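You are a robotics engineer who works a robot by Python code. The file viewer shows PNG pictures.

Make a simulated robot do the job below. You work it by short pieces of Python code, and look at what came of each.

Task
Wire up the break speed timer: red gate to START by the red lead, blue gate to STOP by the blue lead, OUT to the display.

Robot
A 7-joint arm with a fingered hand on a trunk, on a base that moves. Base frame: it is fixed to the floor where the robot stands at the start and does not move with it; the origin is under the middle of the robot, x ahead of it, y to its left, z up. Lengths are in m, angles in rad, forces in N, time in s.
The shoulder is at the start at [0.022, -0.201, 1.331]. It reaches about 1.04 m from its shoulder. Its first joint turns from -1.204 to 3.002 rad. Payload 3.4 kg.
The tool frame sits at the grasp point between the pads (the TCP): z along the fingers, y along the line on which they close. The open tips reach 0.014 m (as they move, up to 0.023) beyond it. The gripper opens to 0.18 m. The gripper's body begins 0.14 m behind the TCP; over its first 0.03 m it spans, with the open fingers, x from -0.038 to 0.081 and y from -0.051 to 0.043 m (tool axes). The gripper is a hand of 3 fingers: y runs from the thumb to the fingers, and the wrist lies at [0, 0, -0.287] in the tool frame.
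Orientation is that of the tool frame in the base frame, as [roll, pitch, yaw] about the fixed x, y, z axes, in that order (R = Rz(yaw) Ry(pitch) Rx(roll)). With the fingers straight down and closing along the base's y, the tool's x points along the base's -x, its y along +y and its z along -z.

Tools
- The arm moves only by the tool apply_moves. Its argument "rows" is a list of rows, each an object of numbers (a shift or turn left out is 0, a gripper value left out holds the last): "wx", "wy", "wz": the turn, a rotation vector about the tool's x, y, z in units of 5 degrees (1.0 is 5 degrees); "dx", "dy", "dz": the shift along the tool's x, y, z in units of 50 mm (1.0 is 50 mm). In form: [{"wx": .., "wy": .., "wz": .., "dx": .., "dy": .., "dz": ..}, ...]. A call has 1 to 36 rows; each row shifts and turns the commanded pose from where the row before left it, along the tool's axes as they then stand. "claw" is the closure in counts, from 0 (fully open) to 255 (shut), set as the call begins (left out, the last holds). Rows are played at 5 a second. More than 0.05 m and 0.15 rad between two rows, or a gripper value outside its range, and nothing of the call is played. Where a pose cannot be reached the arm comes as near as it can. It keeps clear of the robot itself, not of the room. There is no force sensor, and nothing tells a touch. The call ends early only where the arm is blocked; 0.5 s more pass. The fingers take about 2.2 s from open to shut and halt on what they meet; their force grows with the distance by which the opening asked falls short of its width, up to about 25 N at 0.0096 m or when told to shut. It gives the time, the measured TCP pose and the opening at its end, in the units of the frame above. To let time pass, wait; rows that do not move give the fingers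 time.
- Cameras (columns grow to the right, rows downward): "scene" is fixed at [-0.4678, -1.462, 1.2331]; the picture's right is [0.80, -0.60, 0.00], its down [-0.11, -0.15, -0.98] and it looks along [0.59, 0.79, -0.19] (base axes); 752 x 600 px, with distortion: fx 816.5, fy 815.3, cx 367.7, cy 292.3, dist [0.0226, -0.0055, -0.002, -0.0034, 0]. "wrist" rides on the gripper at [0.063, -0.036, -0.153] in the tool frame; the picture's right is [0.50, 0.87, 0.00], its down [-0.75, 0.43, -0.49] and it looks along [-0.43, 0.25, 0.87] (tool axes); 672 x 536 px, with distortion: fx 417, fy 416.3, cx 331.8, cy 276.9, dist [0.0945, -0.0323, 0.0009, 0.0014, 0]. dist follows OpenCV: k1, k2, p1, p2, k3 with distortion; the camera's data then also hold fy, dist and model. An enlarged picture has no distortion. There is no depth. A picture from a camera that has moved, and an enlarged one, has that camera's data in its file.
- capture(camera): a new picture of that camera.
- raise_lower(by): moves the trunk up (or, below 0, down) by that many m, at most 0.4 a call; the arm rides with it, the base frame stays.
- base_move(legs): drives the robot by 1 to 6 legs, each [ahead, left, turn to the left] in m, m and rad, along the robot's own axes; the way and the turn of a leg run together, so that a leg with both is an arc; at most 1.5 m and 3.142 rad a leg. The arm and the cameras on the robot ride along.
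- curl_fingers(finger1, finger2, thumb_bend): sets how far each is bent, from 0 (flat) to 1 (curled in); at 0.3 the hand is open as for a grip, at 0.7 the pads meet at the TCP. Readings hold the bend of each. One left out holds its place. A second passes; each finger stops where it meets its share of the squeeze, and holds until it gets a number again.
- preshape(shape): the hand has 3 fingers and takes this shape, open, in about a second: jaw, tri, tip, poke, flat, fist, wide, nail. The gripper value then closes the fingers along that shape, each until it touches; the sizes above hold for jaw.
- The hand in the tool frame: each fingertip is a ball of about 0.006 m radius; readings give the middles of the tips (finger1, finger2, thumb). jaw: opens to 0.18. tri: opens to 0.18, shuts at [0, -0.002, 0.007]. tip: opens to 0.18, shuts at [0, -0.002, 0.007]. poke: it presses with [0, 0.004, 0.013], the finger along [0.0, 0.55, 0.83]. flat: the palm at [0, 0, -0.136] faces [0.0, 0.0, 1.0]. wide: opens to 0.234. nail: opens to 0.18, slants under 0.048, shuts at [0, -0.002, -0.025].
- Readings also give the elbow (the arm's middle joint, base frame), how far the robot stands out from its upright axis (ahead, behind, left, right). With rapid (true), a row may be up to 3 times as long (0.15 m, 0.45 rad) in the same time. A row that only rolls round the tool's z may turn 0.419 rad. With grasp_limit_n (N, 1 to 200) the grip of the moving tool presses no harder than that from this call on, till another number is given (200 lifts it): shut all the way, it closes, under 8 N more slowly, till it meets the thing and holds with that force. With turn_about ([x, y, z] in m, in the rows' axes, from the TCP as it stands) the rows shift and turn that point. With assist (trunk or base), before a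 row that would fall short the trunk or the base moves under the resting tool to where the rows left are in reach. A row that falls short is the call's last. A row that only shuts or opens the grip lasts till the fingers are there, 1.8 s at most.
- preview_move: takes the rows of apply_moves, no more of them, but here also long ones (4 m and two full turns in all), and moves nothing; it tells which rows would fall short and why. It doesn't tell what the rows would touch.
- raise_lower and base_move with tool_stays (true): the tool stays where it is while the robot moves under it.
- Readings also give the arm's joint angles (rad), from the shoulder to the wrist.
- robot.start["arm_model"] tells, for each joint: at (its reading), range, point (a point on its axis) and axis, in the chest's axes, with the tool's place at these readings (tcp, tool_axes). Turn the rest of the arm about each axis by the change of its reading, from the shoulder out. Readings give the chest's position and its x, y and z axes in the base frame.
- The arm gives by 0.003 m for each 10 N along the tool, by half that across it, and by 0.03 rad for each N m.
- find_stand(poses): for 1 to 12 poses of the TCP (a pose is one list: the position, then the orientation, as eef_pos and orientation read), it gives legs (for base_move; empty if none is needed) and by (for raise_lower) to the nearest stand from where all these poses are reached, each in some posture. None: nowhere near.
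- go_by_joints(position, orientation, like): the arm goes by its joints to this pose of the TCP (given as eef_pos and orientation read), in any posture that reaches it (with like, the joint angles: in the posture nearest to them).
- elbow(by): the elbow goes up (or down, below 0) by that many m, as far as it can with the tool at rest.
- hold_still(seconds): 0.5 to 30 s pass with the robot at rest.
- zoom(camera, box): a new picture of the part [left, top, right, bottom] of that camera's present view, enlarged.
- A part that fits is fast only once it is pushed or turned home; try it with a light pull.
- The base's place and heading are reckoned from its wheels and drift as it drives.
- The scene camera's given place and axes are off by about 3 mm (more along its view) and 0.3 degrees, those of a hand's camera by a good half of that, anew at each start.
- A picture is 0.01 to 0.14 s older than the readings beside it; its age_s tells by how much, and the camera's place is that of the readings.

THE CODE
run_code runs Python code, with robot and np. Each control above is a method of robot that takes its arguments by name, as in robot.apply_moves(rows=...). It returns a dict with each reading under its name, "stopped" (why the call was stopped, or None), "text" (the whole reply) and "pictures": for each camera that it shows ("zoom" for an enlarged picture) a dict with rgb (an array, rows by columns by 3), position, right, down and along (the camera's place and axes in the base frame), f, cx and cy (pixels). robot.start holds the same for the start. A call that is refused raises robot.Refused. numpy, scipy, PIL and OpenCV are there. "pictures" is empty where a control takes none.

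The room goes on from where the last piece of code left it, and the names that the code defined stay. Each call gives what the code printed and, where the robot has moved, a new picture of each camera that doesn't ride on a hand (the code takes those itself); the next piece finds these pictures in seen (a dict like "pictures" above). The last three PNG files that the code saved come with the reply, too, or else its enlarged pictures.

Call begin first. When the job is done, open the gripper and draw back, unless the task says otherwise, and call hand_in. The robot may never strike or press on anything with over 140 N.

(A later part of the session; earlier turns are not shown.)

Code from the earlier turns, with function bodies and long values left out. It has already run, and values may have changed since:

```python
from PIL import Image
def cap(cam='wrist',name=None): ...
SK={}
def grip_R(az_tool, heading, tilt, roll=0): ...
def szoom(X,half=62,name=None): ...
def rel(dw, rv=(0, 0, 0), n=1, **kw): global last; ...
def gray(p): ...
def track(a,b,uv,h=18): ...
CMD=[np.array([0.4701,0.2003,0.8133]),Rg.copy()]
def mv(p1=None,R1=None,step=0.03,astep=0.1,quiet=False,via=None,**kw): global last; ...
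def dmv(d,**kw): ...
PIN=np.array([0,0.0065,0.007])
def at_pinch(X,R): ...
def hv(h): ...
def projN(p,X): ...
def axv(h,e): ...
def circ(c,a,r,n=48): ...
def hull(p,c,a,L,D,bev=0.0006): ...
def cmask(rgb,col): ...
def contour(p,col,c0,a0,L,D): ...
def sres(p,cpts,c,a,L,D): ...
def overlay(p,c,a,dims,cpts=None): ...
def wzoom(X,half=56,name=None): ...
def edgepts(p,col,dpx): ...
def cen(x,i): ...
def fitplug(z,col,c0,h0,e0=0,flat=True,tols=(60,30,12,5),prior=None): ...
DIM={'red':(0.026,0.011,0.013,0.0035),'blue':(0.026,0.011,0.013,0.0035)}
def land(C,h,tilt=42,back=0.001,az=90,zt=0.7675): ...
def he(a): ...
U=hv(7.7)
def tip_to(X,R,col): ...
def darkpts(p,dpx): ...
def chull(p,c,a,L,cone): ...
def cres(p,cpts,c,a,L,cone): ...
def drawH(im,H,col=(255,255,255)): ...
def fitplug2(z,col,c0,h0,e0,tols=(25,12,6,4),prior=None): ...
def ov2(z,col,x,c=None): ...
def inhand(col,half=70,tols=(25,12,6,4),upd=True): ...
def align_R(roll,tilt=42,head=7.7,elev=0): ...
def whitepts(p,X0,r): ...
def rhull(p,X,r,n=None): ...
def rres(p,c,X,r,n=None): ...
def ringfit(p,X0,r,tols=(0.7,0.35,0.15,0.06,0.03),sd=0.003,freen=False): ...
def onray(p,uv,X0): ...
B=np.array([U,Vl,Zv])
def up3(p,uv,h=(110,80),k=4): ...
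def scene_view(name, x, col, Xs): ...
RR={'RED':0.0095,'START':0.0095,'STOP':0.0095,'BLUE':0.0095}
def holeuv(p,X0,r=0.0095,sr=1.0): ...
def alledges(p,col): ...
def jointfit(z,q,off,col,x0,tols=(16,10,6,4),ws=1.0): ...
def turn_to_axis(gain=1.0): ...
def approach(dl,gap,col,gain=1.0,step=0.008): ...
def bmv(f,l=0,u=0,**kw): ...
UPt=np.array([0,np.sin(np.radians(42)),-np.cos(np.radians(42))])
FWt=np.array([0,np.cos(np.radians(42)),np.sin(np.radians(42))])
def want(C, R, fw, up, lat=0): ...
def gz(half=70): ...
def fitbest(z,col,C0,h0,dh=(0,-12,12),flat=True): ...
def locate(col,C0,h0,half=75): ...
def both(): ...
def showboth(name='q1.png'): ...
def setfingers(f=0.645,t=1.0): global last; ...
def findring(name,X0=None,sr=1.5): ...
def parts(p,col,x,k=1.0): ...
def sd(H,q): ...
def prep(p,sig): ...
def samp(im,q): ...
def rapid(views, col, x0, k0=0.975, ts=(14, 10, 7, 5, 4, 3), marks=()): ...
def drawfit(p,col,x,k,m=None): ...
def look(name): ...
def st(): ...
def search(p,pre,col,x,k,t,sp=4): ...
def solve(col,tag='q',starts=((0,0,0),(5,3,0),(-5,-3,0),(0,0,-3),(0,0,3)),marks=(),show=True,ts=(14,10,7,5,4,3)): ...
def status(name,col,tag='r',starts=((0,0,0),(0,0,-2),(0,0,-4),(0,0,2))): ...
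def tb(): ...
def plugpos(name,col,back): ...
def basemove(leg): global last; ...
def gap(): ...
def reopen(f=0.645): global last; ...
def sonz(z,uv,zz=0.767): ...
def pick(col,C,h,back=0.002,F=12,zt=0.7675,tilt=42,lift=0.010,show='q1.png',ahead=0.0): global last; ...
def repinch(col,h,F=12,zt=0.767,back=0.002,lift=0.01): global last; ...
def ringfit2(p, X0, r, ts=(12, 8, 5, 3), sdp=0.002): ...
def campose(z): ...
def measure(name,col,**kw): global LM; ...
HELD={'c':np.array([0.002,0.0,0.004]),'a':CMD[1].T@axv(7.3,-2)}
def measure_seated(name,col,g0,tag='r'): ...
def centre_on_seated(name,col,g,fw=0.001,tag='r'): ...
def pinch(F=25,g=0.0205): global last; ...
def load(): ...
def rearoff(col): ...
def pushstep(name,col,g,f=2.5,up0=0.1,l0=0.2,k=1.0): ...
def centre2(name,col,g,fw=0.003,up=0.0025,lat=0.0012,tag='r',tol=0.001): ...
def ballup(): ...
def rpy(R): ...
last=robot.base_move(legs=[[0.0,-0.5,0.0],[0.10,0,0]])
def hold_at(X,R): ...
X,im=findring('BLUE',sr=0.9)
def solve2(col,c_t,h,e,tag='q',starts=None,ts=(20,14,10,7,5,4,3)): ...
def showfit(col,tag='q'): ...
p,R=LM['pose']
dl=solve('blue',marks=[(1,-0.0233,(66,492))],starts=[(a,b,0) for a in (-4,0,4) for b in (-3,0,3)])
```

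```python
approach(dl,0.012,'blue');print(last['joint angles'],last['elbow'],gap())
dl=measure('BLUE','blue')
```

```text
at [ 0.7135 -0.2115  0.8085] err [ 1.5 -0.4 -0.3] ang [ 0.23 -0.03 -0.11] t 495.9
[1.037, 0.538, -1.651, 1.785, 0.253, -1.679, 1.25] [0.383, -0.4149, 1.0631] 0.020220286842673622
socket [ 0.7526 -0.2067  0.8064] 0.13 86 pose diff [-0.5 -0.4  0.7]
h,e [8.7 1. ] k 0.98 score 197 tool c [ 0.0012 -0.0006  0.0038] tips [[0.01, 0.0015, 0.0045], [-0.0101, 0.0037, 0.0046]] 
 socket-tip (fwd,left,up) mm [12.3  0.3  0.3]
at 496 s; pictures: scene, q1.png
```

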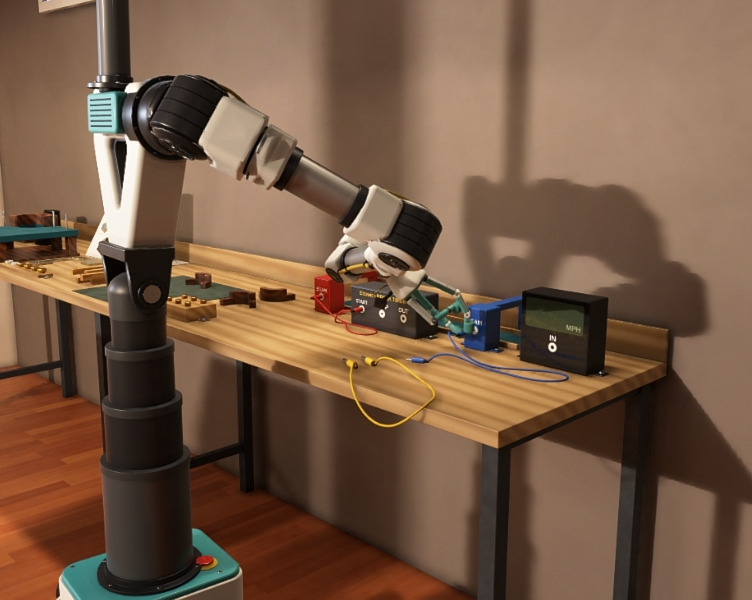

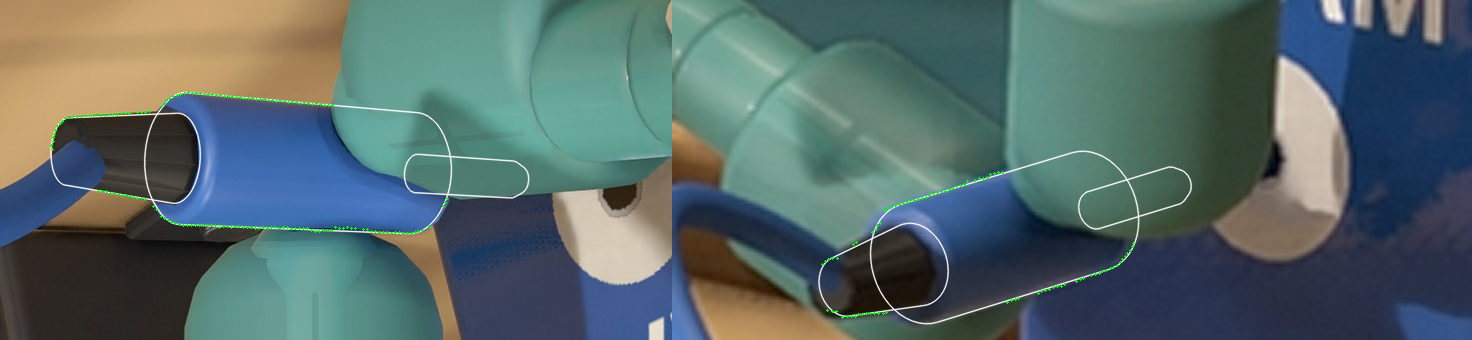

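```python
approach(dl,0.004,'blue')
dl=measure('BLUE','blue')
if abs(dl[1])<0.003 and abs(dl[2])<0.003:
    approach(dl,0.0012,'blue',gain=0.0)
    dl=measure('BLUE','blue');st()
```

```text
at [ 0.7199 -0.2101  0.8083] err [-0.2 -0.9 -1.2] ang [ 0.17  0.17 -0.17] t 496.7
socket [ 0.7539 -0.2063  0.8064] 0.37 80 pose diff [1.7 1.  1.2]
h,e [ 7.1 -0.3] k 0.979 score 214 tool c [ 0.001  -0.0006  0.0042] tips [[0.01, 0.0015, 0.0045], [-0.0101, 0.0037, 0.0046]] 
 socket-tip (fwd,left,up) mm [4.6 0.  0.8]
at [ 0.7226 -0.2094  0.8074] err [-0.9 -0.7 -2.9] ang [ 0.17  0.17 -0.17] t 497.4
socket [ 0.7538 -0.2065  0.8065] 0.4 73 pose diff [1.9 0.7 3. ]
h,e [ 6.8 -0.3] k 0.985 score 206 tool c [ 0.0008 -0.0004  0.0049] tips [[0.01, 0.0015, 0.0045], [-0.0101, 0.0037, 0.0046]] 
 socket-tip (fwd,left,up) mm [1.  0.5 0.3]
   tips [[0.01, 0.0015, 0.0045], [-0.0101, 0.0037, 0.0046]] [0.7, 0.68, 1.0]
at 497 s; pictures: scene, q1.png
```

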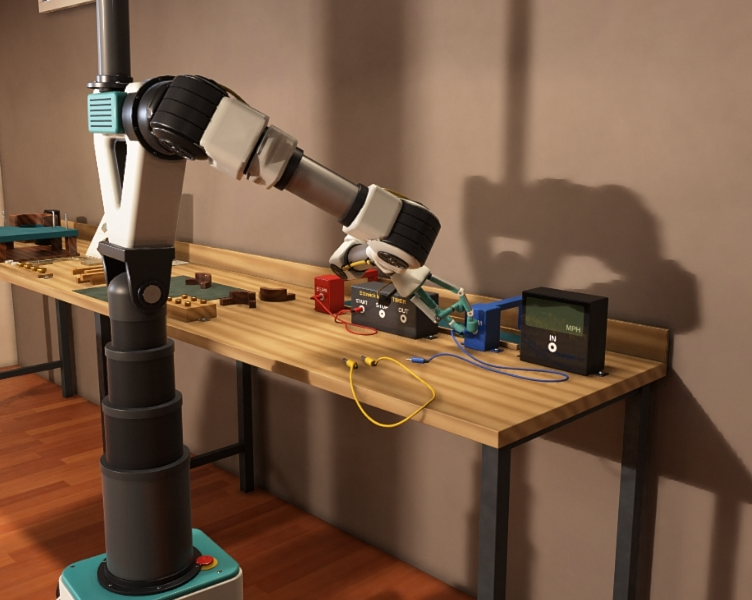

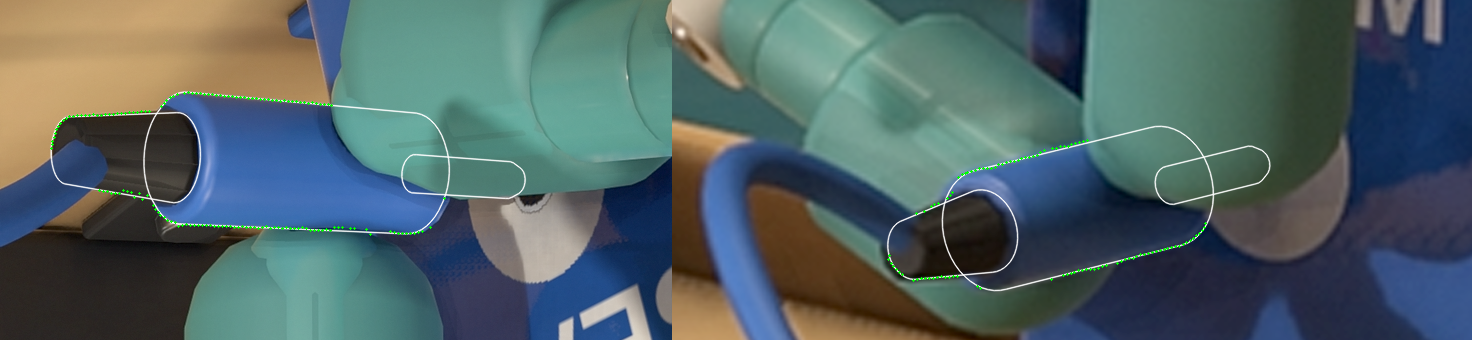

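```python
bmv(4.0,0.3,0.2,step=0.002)
g=status('BLUE','blue');st();print(rearoff('blue'),load(),ballup())
```

```text
at [ 0.7281 -0.2084  0.8094] err [ 0.7 -0.5 -1.1] ang [ 0.17  0.17 -0.17] t 499.0
socket [ 0.7537 -0.2064  0.8058] 0.36 66 pose diff [0.7 0.9 0.8]
h,e [ 5.1 -1.6] k 0.986 score 213 tool c [ 0.001  -0.0012  0.0038] tips [[0.01, 0.0015, 0.0045], [-0.0101, 0.0037, 0.0046]] 
 socket-tip (fwd,left,up) mm [-2.2  0.2  0.1]
   gap to face 10.8 mm; centre offset left -1.0 up -0.6
   tips [[0.01, 0.0015, 0.0045], [-0.0101, 0.0037, 0.0046]] [0.7, 0.69, 1.0]
[10.7453 -2.0252 -1.2787] (np.float64(-0.6), np.float64(-1.5)) [3.4 2. ]
at 499 s; pictures: scene, r1.png
```

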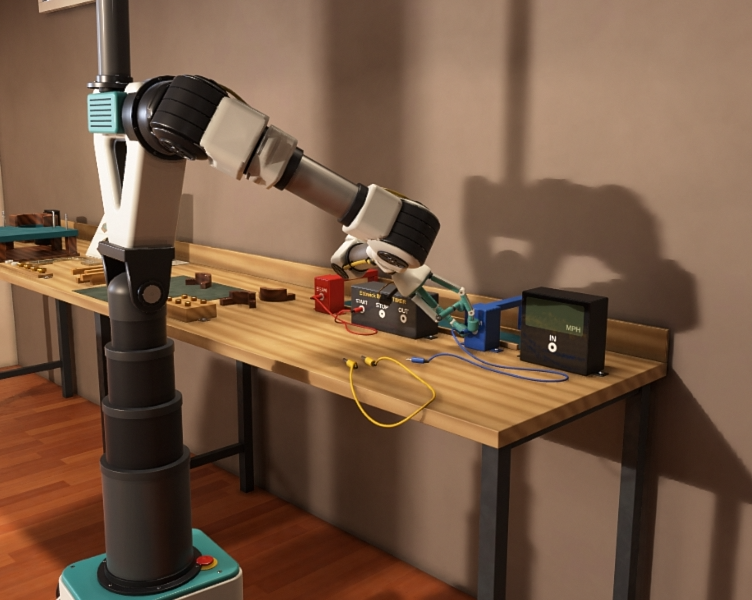

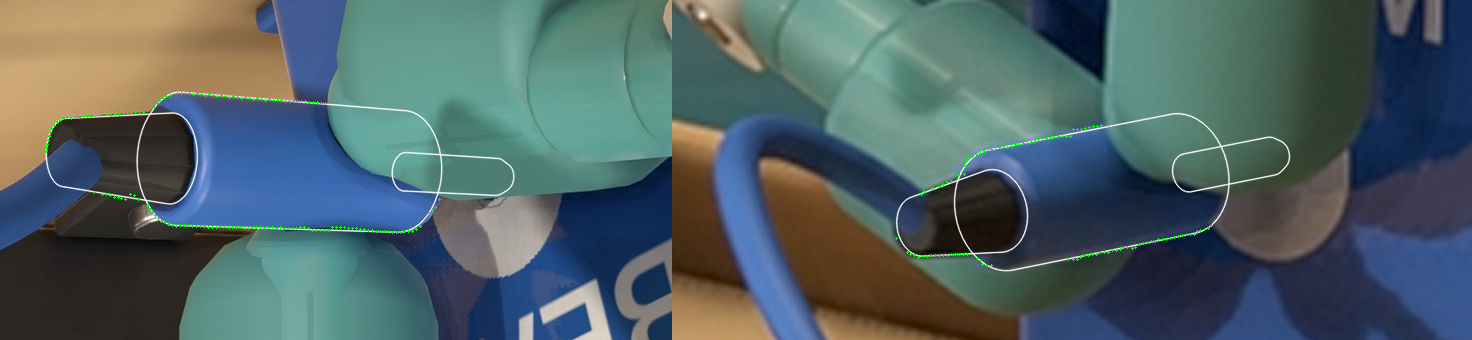

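```python
RU=CMD[1]@UPt
bmv(2.0,-1.1,-0.8,step=0.002)
g=status('BLUE','blue');st();print(rearoff('blue'),load(),ballup(),gap())
for i in range(3):
    bmv(2.2,np.clip(g[1]-0.1,-1,1),np.clip(g[2]-0.1,-1,1),step=0.002)
    g=status('BLUE','blue');st();print(rearoff('blue'),load(),ballup(),gap())
    if gap()<0.017 or g[0]<6:break
```

```text
at [ 0.7286 -0.2076  0.8092] err [-0.9  1.1 -0.5] ang [ 0.17  0.17 -0.17] t 499.7
socket [ 0.7544 -0.206   0.8062] 0.38 69 pose diff [ 3.  -0.1  0.7]
h,e [7.1 0.3] k 0.989 score 223 tool c [ 0.0009 -0.0021  0.0033] tips [[0.0079, 0.0008, 0.0024], [-0.0101, 0.0037, 0.0047]] 
 socket-tip (fwd,left,up) mm [-3.2  0.1  0. ]
   gap to face 9.8 mm; centre offset left -0.2 up 0.2
   tips [[0.0079, 0.0008, 0.0024], [-0.0101, 0.0037, 0.0047]] [0.7, 0.69, 1.0]
[ 9.762  -0.3934  0.2868] (np.float64(0.8), np.float64(-2.2)) [3.4 2.7] 0.01837661557523583
at [ 0.7318 -0.2074  0.8099] err [0.  1.3 0.2] ang [ 0.17  0.17 -0.17] t 500.4
socket [ 0.7532 -0.2068  0.8054] 0.37 71 pose diff [ 0.3 -0.2 -0.7]
h,e [7.7 2.5] k 0.991 score 243 tool c [ 0.0005 -0.0043  0.0036] tips [[0.0079, 0.0008, 0.0024], [-0.0101, 0.0037, 0.0047]] 
 socket-tip (fwd,left,up) mm [-3.3 -0.1 -0. ]
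   gap to face 9.7 mm; centre offset left -0.1 up 1.1
   tips [[0.0079, 0.0008, 0.0024], [-0.0101, 0.0037, 0.0047]] [0.7, 0.69, 1.0]
[ 9.6613 -0.0745  2.1774] (np.float64(-0.2), np.float64(-0.5)) [4.8 4.4] 0.01837661557523583
at [ 0.7337 -0.2069  0.8096] err [-0.3  1.6 -1.1] ang [ 0.17  0.17 -0.17] t 501.0
socket [ 0.754  -0.2066  0.8069] 0.42 49 pose diff [ 1.6 -0.6  2. ]
h,e [9.  4.3] k 0.982 score 231 tool c [ 0.0008 -0.0073  0.004 ] tips [[0.0079, 0.0008, 0.0024], [-0.0091, 0.003, 0.0049]] 
 socket-tip (fwd,left,up) mm [-3.2  0.3  0.2]
   gap to face 9.7 mm; centre offset left 0.9 up 2.2
   tips [[0.0079, 0.0008, 0.0024], [-0.0091, 0.003, 0.0049]] [0.7, 0.69, 1.0]
[9.6453 1.3749 3.9189] (np.float64(0.0), np.float64(-1.5)) [6.6 6.4] 0.017323105957073634
at [ 0.736  -0.2066  0.8109] err [-0.   0.9 -0.8] ang [ 0.28  0.11 -0.19] t 502.0
ring not seen 0.3209930339715754 18
socket [ 0.7539 -0.2065  0.8066] 0.32 18 pose diff [ 2.4 -0.4  2.2]
h,e [2.6 1.5] k 0.975 score 168 tool c [ 0.0009 -0.0119  0.0029] tips [[0.0059, -0.001, 0.0017], [-0.0066, 0.0013, 0.0027]] 
 socket-tip (fwd,left,up) mm [-2.1  3.2  1.4]
   gap to face 10.8 mm; centre offset left 0.9 up 2.0
   tips [[0.0059, -0.001, 0.0017], [-0.0066, 0.0013, 0.0027]] [0.71, 0.7, 1.0]
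[10.6995 -1.1353  2.6445] (np.float64(-0.1), np.float64(-2.4)) [8.4 8.6] 0.012749117616525469
at 502 s; pictures: scene, r1.png
```

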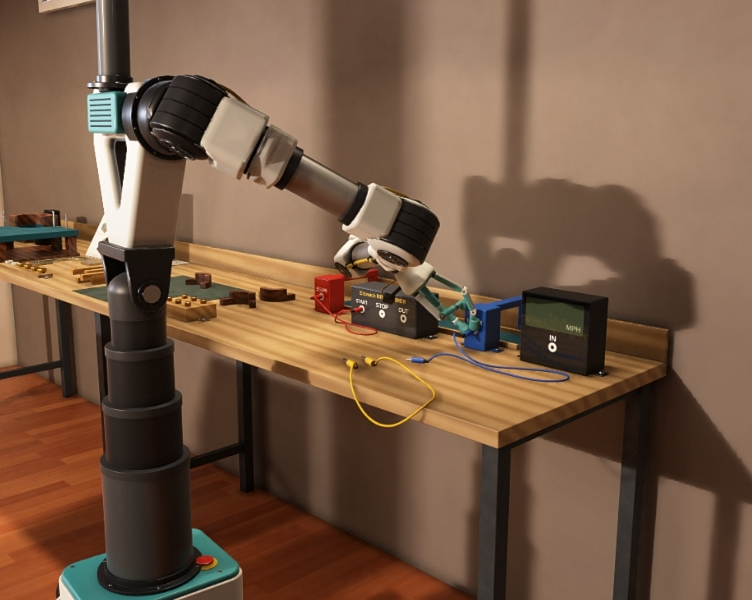

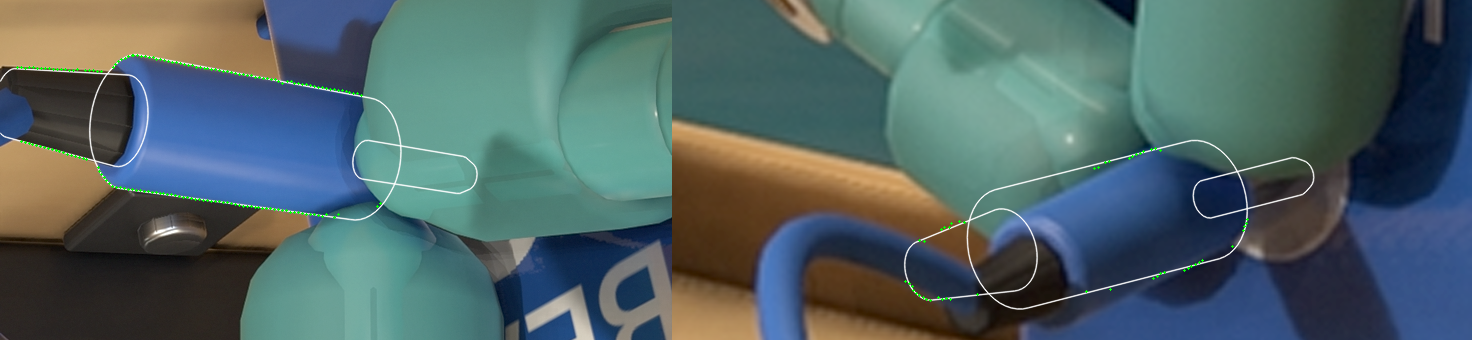

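```python
last=robot.curl_fingers(finger1=0.675,finger2=0.675);st()
a=look('BLUE')
last=robot.curl_fingers(finger1=0.665,finger2=0.665);st()
b=look('BLUE')
Image.fromarray(np.vstack([a,b])).save('q1.png')
```

```text
tips [[0.0092, 0.0041, 0.0054], [-0.0106, 0.0064, 0.0067]] [0.69, 0.67, 1.0]
   tips [[0.0112, 0.0051, 0.0038], [-0.0126, 0.0066, 0.0082]] [0.68, 0.66, 1.0]
at 505 s; pictures: scene, q1.png
```

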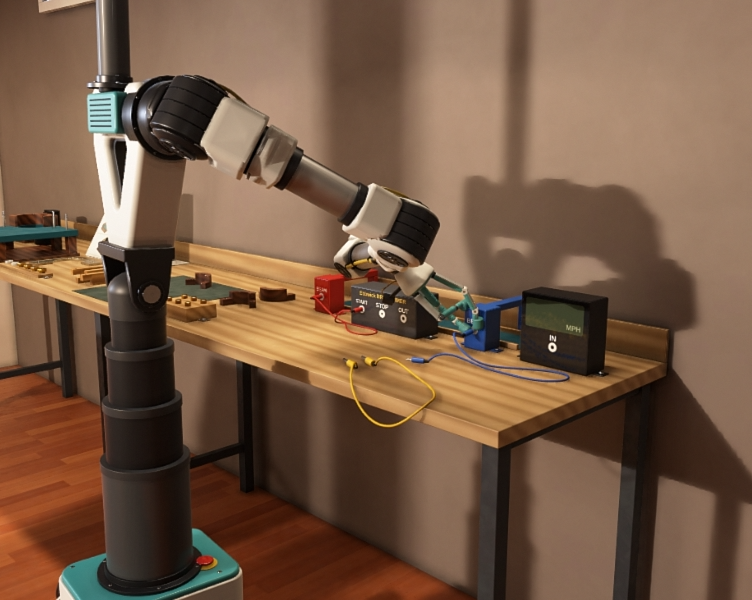

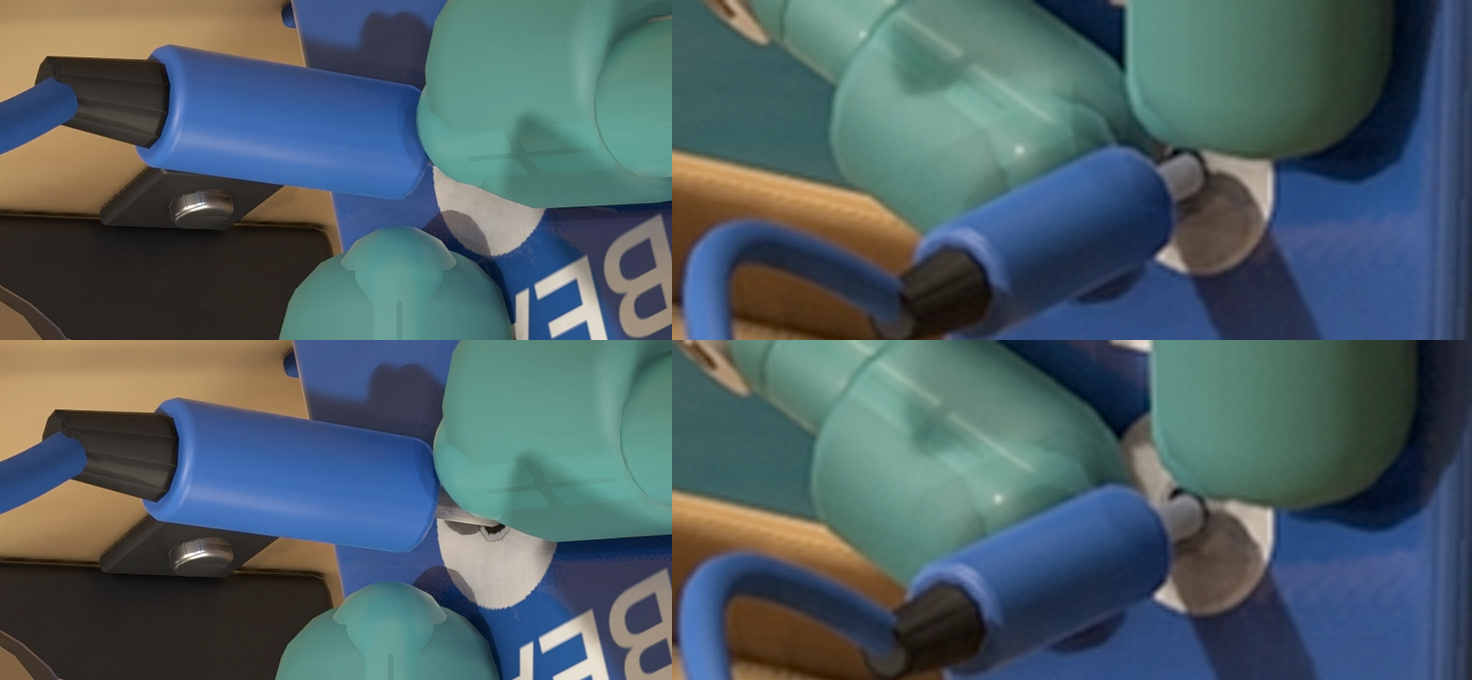

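```python
dmv(-U*0.013+RU*0.001,step=0.005)
last=robot.apply_moves(rows=[{}],grasp_limit_n=25)
last=robot.curl_fingers(finger1=0.64,finger2=0.64);st()
def measure_at(name,col,Xc,h,e,starts=None,tag='r'):
    p,R=campose(cap());HELD['c']=R.T@(Xc-p);HELD['a']=R.T@axv(h,e)
    return status(name,col,tag,starts=starts or [(a,b,0) for a in (-3,3) for b in (-3,3)])
Xc=SK['BLUE']+U*0.002-axv(14,8)*0.026
print(measure_at('BLUE','blue',Xc,14,8))
ct=HELD['c']-PIN;print('lat %.1f fw %.1f up %.1f'%(ct[0]*1e3,ct@FWt*1e3,ct@UPt*1e3),HELD)
showfit('blue')
```

```text
at [ 0.7249 -0.2088  0.8136] err [ 1.6 -0.1  1. ] ang [ 0.28  0.01 -0.14] t 505.9
   tips [[0.0176, 0.0099, 0.0065], [-0.0168, 0.0098, 0.0065]] [0.64, 0.64, 1.0]
socket [ 0.7533 -0.2065  0.8054] 0.11 80 pose diff [ 0.4  0.4 -0.6]
h,e [11.3  5.4] k 0.99 score 310 tool c [ 0.0033 -0.0008  0.0111] tips [[0.0176, 0.0099, 0.0065], [-0.0168, 0.0098, 0.0065]] 
 socket-tip (fwd,left,up) mm [-3.1 -0.5 -0.2]
   gap to face 9.7 mm; centre offset left 1.1 up 2.3
(np.float64(9.698864766259561), np.float64(1.146617111345602), np.float64(2.281443084819479))
lat 3.3 fw -2.7 up -7.9 {'c': array([ 0.0033, -0.0008,  0.0111]), 'a': array([0.1557, 0.8985, 0.4105])}
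at 507 s; pictures: scene, r1.png, q2.png
```

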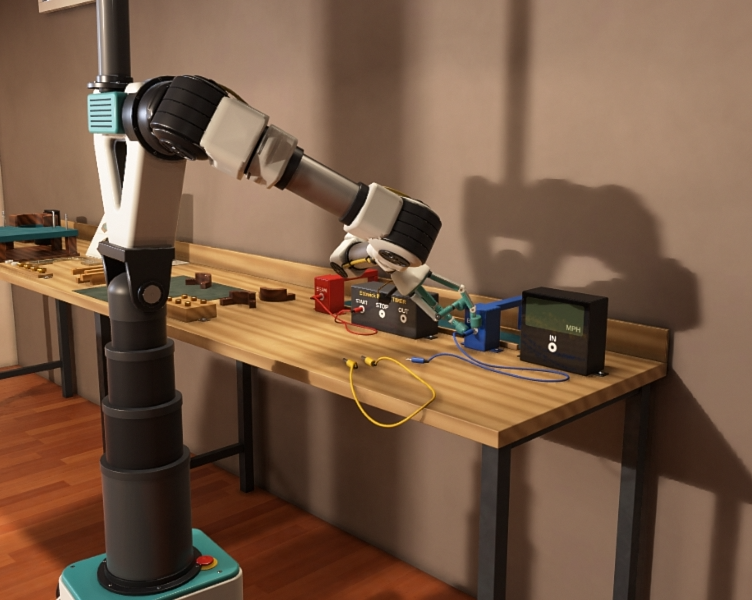

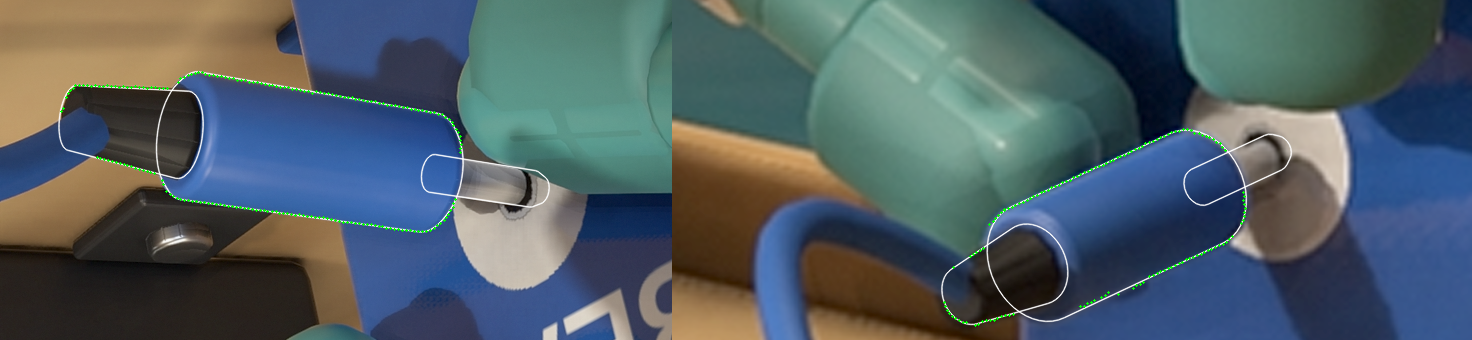

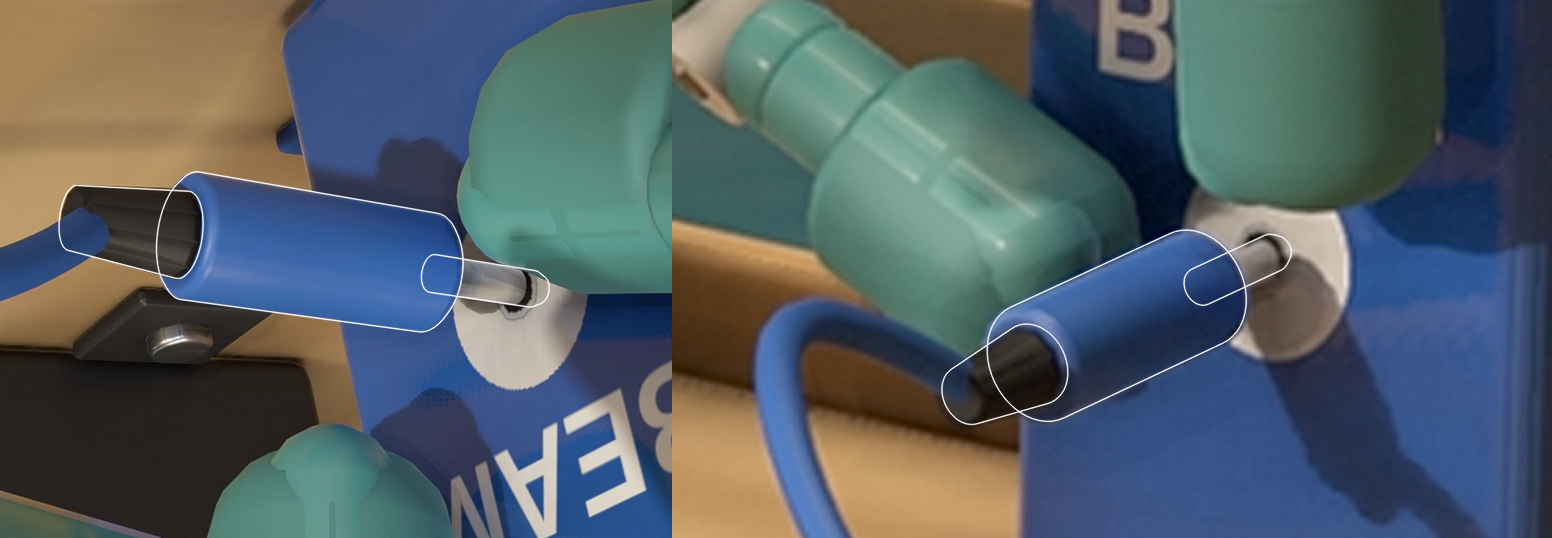

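```python
def pinch_target(Xc,R,fw=0.003,up=0.0025,lat=0.0012):
    return Xc-R@(PIN+np.array([lat,0,0])+FWt*fw+UPt*up)
def hand_to(Xc,R,**kw):
    # move so that, as the hand camera sees it, the plug centre Xc sits at the wanted place in the pinch
    p,_=LM['pose'];T=pinch_target(Xc,R,**kw)
    return mv(CMD[0]+(T-p),R,step=0.004,astep=0.05)
Rn=grip_R(90,9.5,42,-30);RU=Rn@UPt
hand_to(LM['x'][:3],Rn,up=-0.002)
print(measure_at('BLUE','blue',LM['x'][:3],LM['x'][3],LM['x'][4],starts=[(0,0,0),(2,2,0),(-2,-2,0)]))
def ctp():
    ct=HELD['c']-PIN;print('lat %.1f fw %.1f up %.1f'%(ct[0]*1e3,ct@FWt*1e3,ct@UPt*1e3))
ctp()
hand_to(LM['x'][:3],Rn,up=0.002)
print(measure_at('BLUE','blue',LM['x'][:3],LM['x'][3],LM['x'][4],starts=[(0,0,0),(2,2,0),(-2,-2,0)]));ctp()
```

```text
at [ 0.717  -0.2135  0.8058] err [ 0.3 -0.9 -0.1] ang [ 0.11 -0.11 -0.19] t 508.8
socket [ 0.7532 -0.2061  0.8069] 0.42 96 pose diff [2.2 1.7 1.1]
h,e [10.8  5.6] k 0.99 score 238 tool c [0.0008 0.0073 0.0096] tips [[0.0176, 0.0099, 0.0065], [-0.0168, 0.0098, 0.0065]] 
 socket-tip (fwd,left,up) mm [-3.3 -0.3 -0.2]
   gap to face 9.6 mm; centre offset left 1.1 up 2.4
(np.float64(9.576005271481435), np.float64(1.125250036949499), np.float64(2.350971560331594))
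lat 0.8 fw 2.3 up -1.4
at [ 0.7167 -0.2141  0.8021] err [ 0.3  0.6 -1. ] ang [ 0.11 -0.11 -0.19] t 509.7
socket [ 0.7527 -0.2063  0.8065] 0.41 110 pose diff [ 1.7 -0.4  0.9]
h,e [10.8  5.5] k 0.989 score 243 tool c [0.0011 0.0107 0.0069] tips [[0.0176, 0.0099, 0.0065], [-0.0168, 0.0098, 0.0065]] 
 socket-tip (fwd,left,up) mm [-3.3 -0.2 -0.2]
   gap to face 9.5 mm; centre offset left 1.2 up 2.3
(np.float64(9.54691841305634), np.float64(1.1592822440849397), np.float64(2.337336204170759))
lat 1.1 fw 3.0 up 2.9
at 510 s; pictures: scene, r1.png
```

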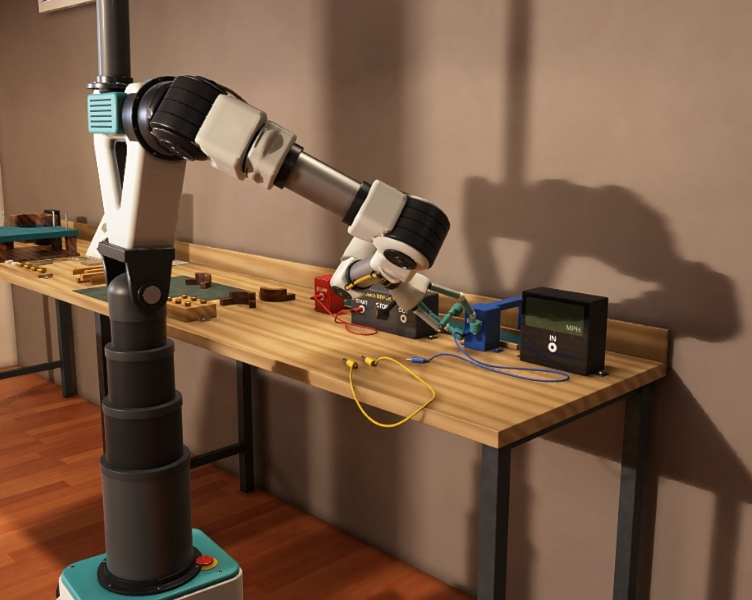

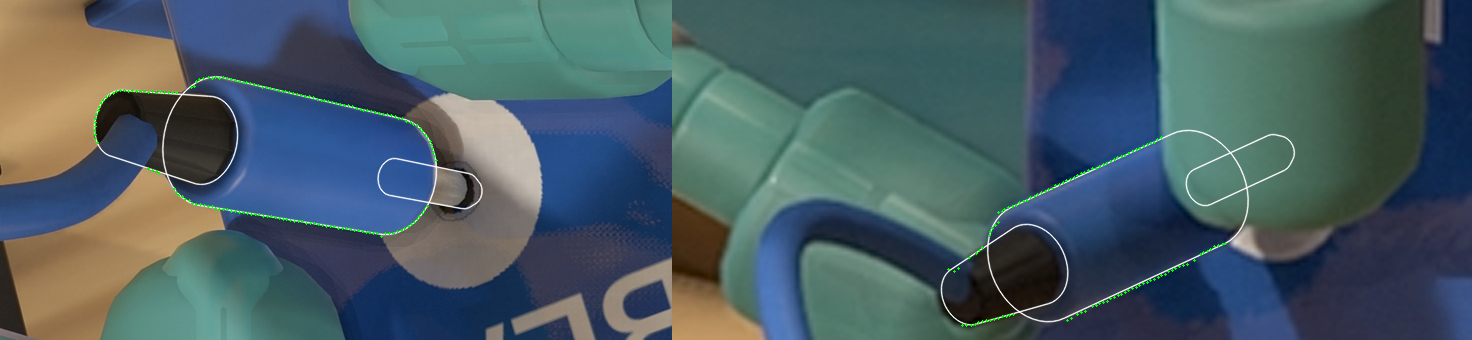

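```python
pinch(25)
p,R=campose(cap());f=np.array(last['fingertips'])[:2].mean(0)
Xc=p+R@(f+FWt*0.006+UPt*0.002+[0.002,0,0])
print(measure_at('BLUE','blue',Xc,9.5,4,starts=[(a,b,c) for a in (-2,2) for b in (-3,3) for c in (-2.5,2.5)]));print(ballup(),rearoff('blue'))
```

```text
tips [[0.0087, -0.001, 0.0033], [-0.0097, 0.0001, 0.0043]] [0.7, 0.7, 1.0]
gap 0.018459956663004387
socket [ 0.7522 -0.2064  0.806 ] 0.4 108 pose diff [0.  0.4 0.2]
h,e [11.7  3.6] k 0.984 score 144 tool c [0.0024 0.0032 0.0056] tips [[0.0087, -0.001, 0.0033], [-0.0097, 0.0001, 0.0043]] 
 socket-tip (fwd,left,up) mm [2.8 0.9 4.2]
   gap to face 15.7 mm; centre offset left 2.7 up 5.8
(np.float64(15.69493671220792), np.float64(2.679107938032389), np.float64(5.8130250894268265))
[-3.9 -1.1] [15.5918  4.3104  7.2746]
at 511 s; pictures: scene, r1.png
```

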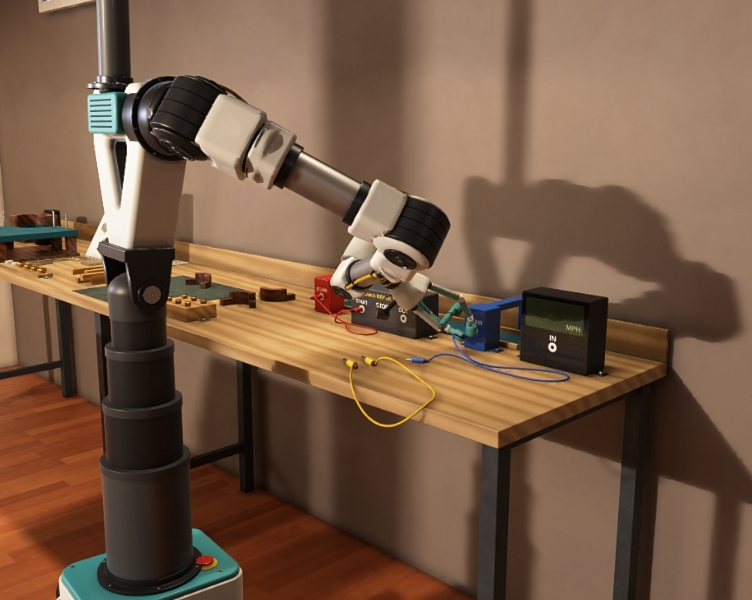

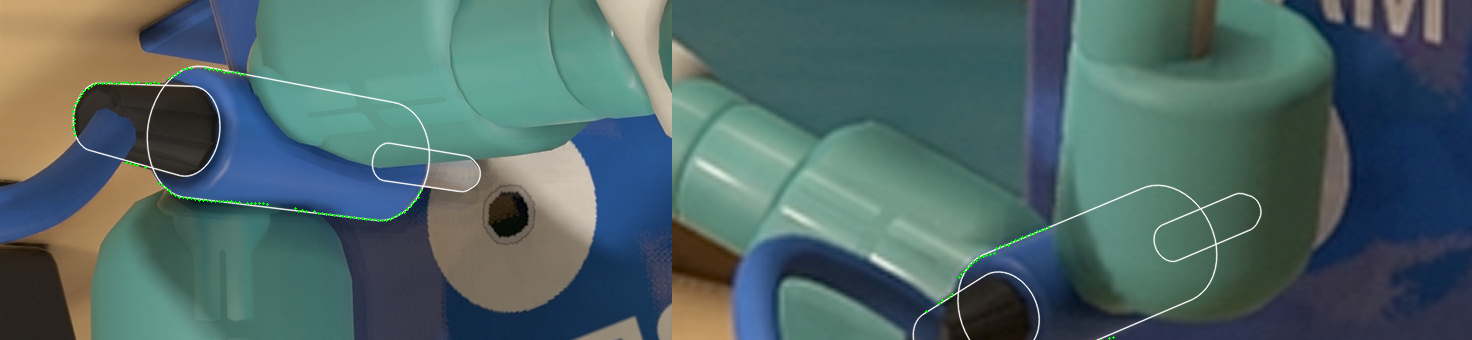

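```python
dl=LM['dl']
approach(dl,0.005,'blue')
dl=measure('BLUE','blue');print(ballup())
approach(dl,0.003,'blue')
dl=measure('BLUE','blue');print(ballup())
```

```text
at [ 0.7138 -0.2134  0.8087] err [-0.  -1.5 -0.6] ang [ 0.1  -0.    0.16] t 512.0
socket [ 0.7542 -0.2062  0.807 ] 0.08 89 pose diff [3.6 0.9 2. ]
h,e [8.3 0.4] k 0.985 score 179 tool c [0.0022 0.0033 0.006 ] tips [[0.0087, -0.001, 0.0033], [-0.0097, 0.0001, 0.0043]] 
 socket-tip (fwd,left,up) mm [ 5.   0.5 -0.4]
[-4.3 -0.9]
at [ 0.7157 -0.21    0.8089] err [ 0.   0.8 -0.2] ang [ 0.18  0.32 -0.03] t 512.9
socket [ 0.752  -0.2068  0.8057] 0.43 91 pose diff [ 0.9 -0.9 -0.1]
h,e [ 7.4 -0.4] k 0.987 score 186 tool c [0.0022 0.0033 0.006 ] tips [[0.0087, -0.001, 0.0033], [-0.0097, 0.0001, 0.0043]] 
 socket-tip (fwd,left,up) mm [ 3.4 -1.   0.6]
[-4.2 -0.9]
at 513 s; pictures: scene, q1.png
```

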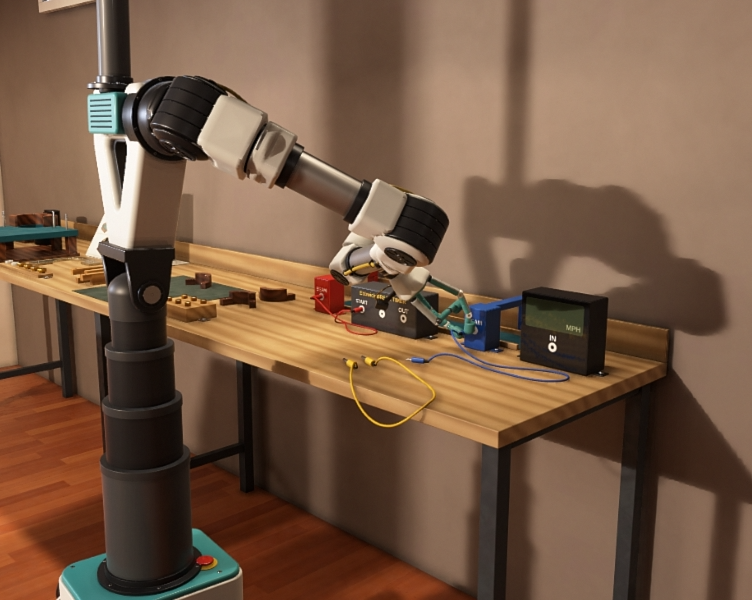

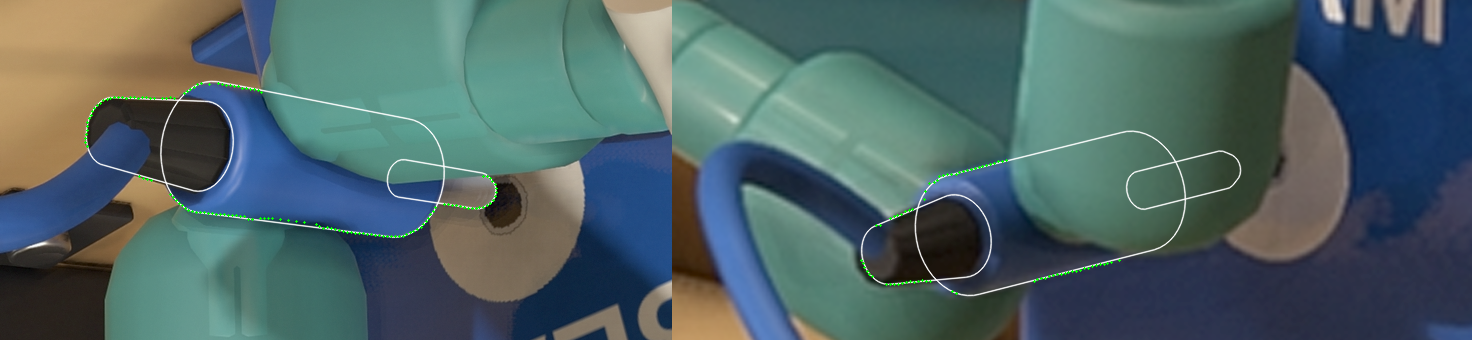

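```python
approach(dl*np.array([1,0.8,0.8]),0.001,'blue',gain=0)
dl=measure('BLUE','blue')
if max(abs(dl[1]),abs(dl[2]))<0.0011:
    bmv(dl[0]*1000+3.0,dl[1]*700,dl[2]*700,step=0.002)
    g=status('BLUE','blue');st();print(rearoff('blue'),load(),ballup(),gap())
```

```text
at [ 0.7181 -0.2122  0.8087] err [-0.1 -0.9 -0.9] ang [ 0.14  0.12 -0.32] t 513.4
socket [ 0.7531 -0.2074  0.8063] 0.34 85 pose diff [ 1.2 -0.2  1.1]
h,e [ 6.9 -0.5] k 0.992 score 188 tool c [0.0021 0.0034 0.0062] tips [[0.0087, -0.001, 0.0033], [-0.0097, 0.0001, 0.0043]] 
 socket-tip (fwd,left,up) mm [1.8 0.4 0.3]
at [ 0.7228 -0.2107  0.8091] err [-0.1 -0.3 -0.7] ang [ 0.14  0.12 -0.32] t 514.3
socket [ 0.7529 -0.207   0.8048] 0.43 73 pose diff [-0.1 -0.2 -0.4]
h,e [7.8 0. ] k 0.993 score 158 tool c [0.002  0.0033 0.0066] tips [[0.0087, -0.001, 0.0033], [-0.0097, 0.0001, 0.0043]] 
 socket-tip (fwd,left,up) mm [-2.2 -0.2 -0.1]
   gap to face 10.8 mm; centre offset left -0.2 up -0.1
   tips [[0.0087, -0.001, 0.0033], [-0.0097, 0.0001, 0.0043]] [0.7, 0.7, 1.0]
[10.8279 -0.1469 -0.0569] (np.float64(0.1), np.float64(0.2)) [-4.7 -0.4] 0.018459956663004387
at 514 s; pictures: scene, q1.png, r1.png
```

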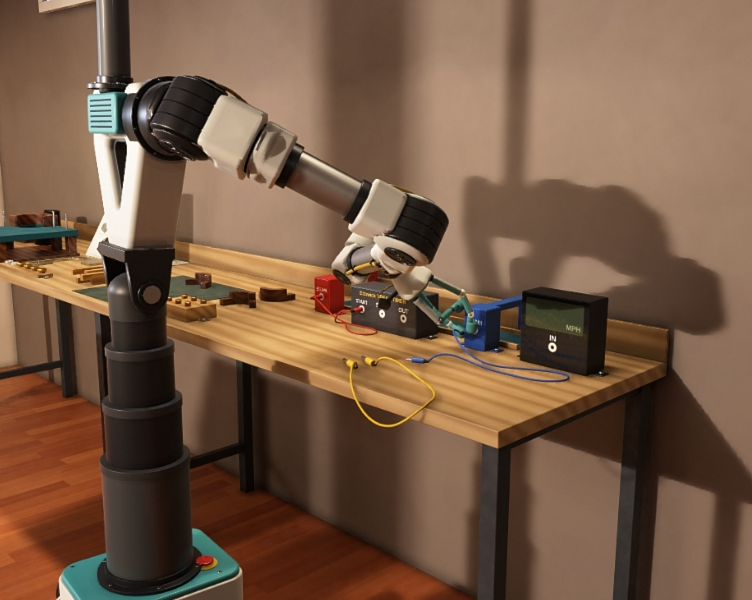

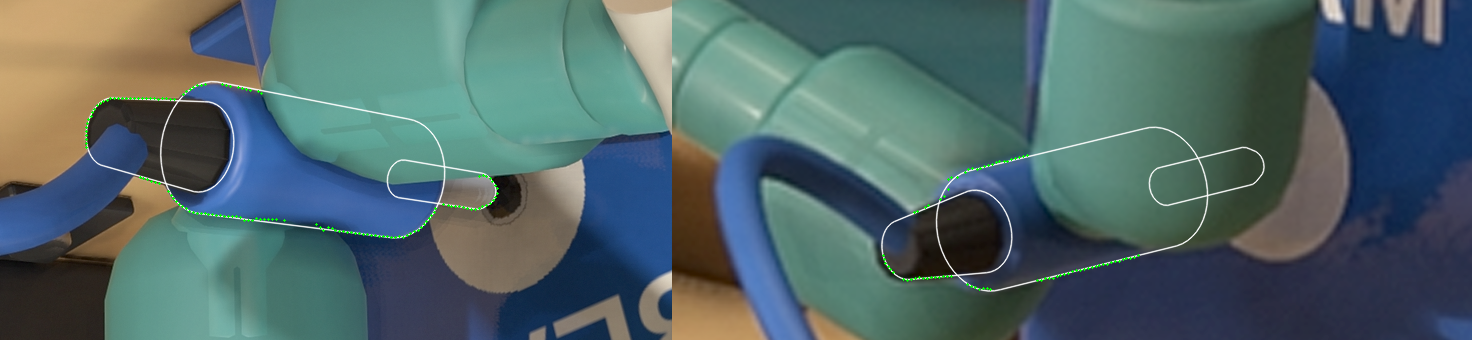

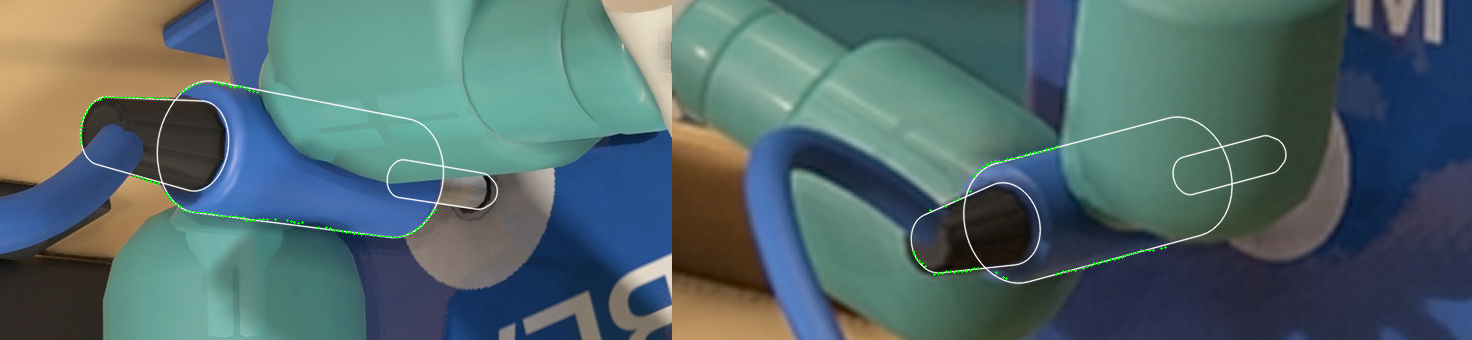

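```python
RU=CMD[1]@UPt;RU=RU-(RU@U)*U
def pushstep(name,col,g,f=2.5,up0=0.0,l0=0.1,k=0.6,ff=0.18):
    d=U*f/1000+RU*ff/1000*f+B[1]*np.clip(g[1]-l0,-1.8,1.8)*0.001*k+B[2]*np.clip(g[2]+up0,-1.8,1.8)*0.001*k
    dmv(d,step=0.002,quiet=True)
    p,R=campose(cap());L=DIM[col][0]
    zr=wzoom(SK[name],60);Xs=SK[name]
    try:
        X_,i2,r,n=ringfit2(zr,SK[name],RR[name],ts=(30,16,8,5,3),sdp=0.0003)
        if n>30 and r<0.7 and np.linalg.norm(X_-SK[name])<0.004: Xs=X_
    except Exception: pass
    HELD['c']=R.T@(Xs-U*(L/2+max(g[0]-1.0,0)/1000)-p);HELD['a']=R.T@U
    status(name,col,'r',starts=((0,0,0),(0,2,0),(0,0,-1.5),(0,0,1.5),(0,0,3),(2,0,1)))
    g2=rearoff(col)
    print('   REAR',np.round(g2,1),'LOAD',load(),'grip',round(gap()*1000,1),'balls',ballup());return g2
g=rearoff('blue')
for i in range(5):
    g=pushstep('BLUE','blue',g,ff=0.12)
    if gap()<0.0160 or g[0]<1.0 or max(abs(g[1]),abs(g[2]))>3:break
```

```text
socket [ 0.7538 -0.207   0.8064] 0.41 73 pose diff [2.  0.2 0.9]
h,e [8. 1.] k 0.99 score 171 tool c [0.0021 0.002  0.005 ] tips [[0.0079, -0.0015, 0.0024], [-0.0103, -0.001, 0.0029]] 
 socket-tip (fwd,left,up) mm [-4.1 -0.1 -0. ]
   gap to face 8.9 mm; centre offset left 0.0 up 0.4
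   REAR [8.9 0.2 0.8] LOAD (np.float64(0.0), np.float64(-2.0)) grip 18.2 balls [-4.  -0.4]
socket [ 0.7539 -0.207   0.8069] 0.31 67 pose diff [2.8 0.5 1.4]
h,e [ 8.2 -1.4] k 0.992 score 184 tool c [0.002  0.0016 0.0056] tips [[0.0079, -0.0015, 0.0024], [-0.0093, -0.002, 0.0033]] 
 socket-tip (fwd,left,up) mm [-6.3 -0.2  0. ]
   gap to face 6.7 mm; centre offset left 0.1 up -0.6
   REAR [ 6.7  0.3 -1.2] LOAD (np.float64(1.0), np.float64(-1.8)) grip 17.2 balls [-4.3 -0.2]
socket [ 0.7534 -0.2072  0.8063] 0.38 67 pose diff [-0.1 -0.8  2.3]
h,e [ 7.7 -1.2] k 0.993 score 181 tool c [0.0018 0.0015 0.0058] tips [[0.0079, -0.0015, 0.0024], [-0.0093, -0.002, 0.0033]] 
 socket-tip (fwd,left,up) mm [-6.9 -0.2  0. ]
   gap to face 6.1 mm; centre offset left -0.2 up -0.5
   REAR [ 6.1 -0.2 -1. ] LOAD (np.float64(0.4), np.float64(0.6)) grip 17.2 balls [-4.3  0. ]
socket [ 0.7541 -0.2063  0.8071] 0.34 71 pose diff [1.1 0.9 2.3]
h,e [8.  0.2] k 0.996 score 176 tool c [0.0015 0.0003 0.0055] tips [[0.0077, -0.0034, 0.0016], [-0.0102, -0.0033, 0.0028]] 
 socket-tip (fwd,left,up) mm [-7.5 -0.2 -0. ]
   gap to face 5.5 mm; centre offset left -0.1 up 0.1
   REAR [5.5 0.  0.2] LOAD (np.float64(1.7), np.float64(0.5)) grip 17.9 balls [-4.9  0. ]
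socket [ 0.7544 -0.2058  0.8066] 0.07 69 pose diff [2.3 1.8 1.2]
h,e [7.9 0.1] k 0.993 score 174 tool c [ 0.0015 -0.0011  0.0047] tips [[0.0086, -0.0038, 0.002], [-0.0104, -0.0039, 0.0024]] 
 socket-tip (fwd,left,up) mm [-8.3 -0.1 -0. ]
   gap to face 4.7 mm; centre offset left -0.0 up 0.0
   REAR [4.7 0.1 0.1] LOAD (np.float64(2.7), np.float64(0.2)) grip 19.0 balls [-3.7  0. ]
at 518 s; pictures: scene, r1.png
```

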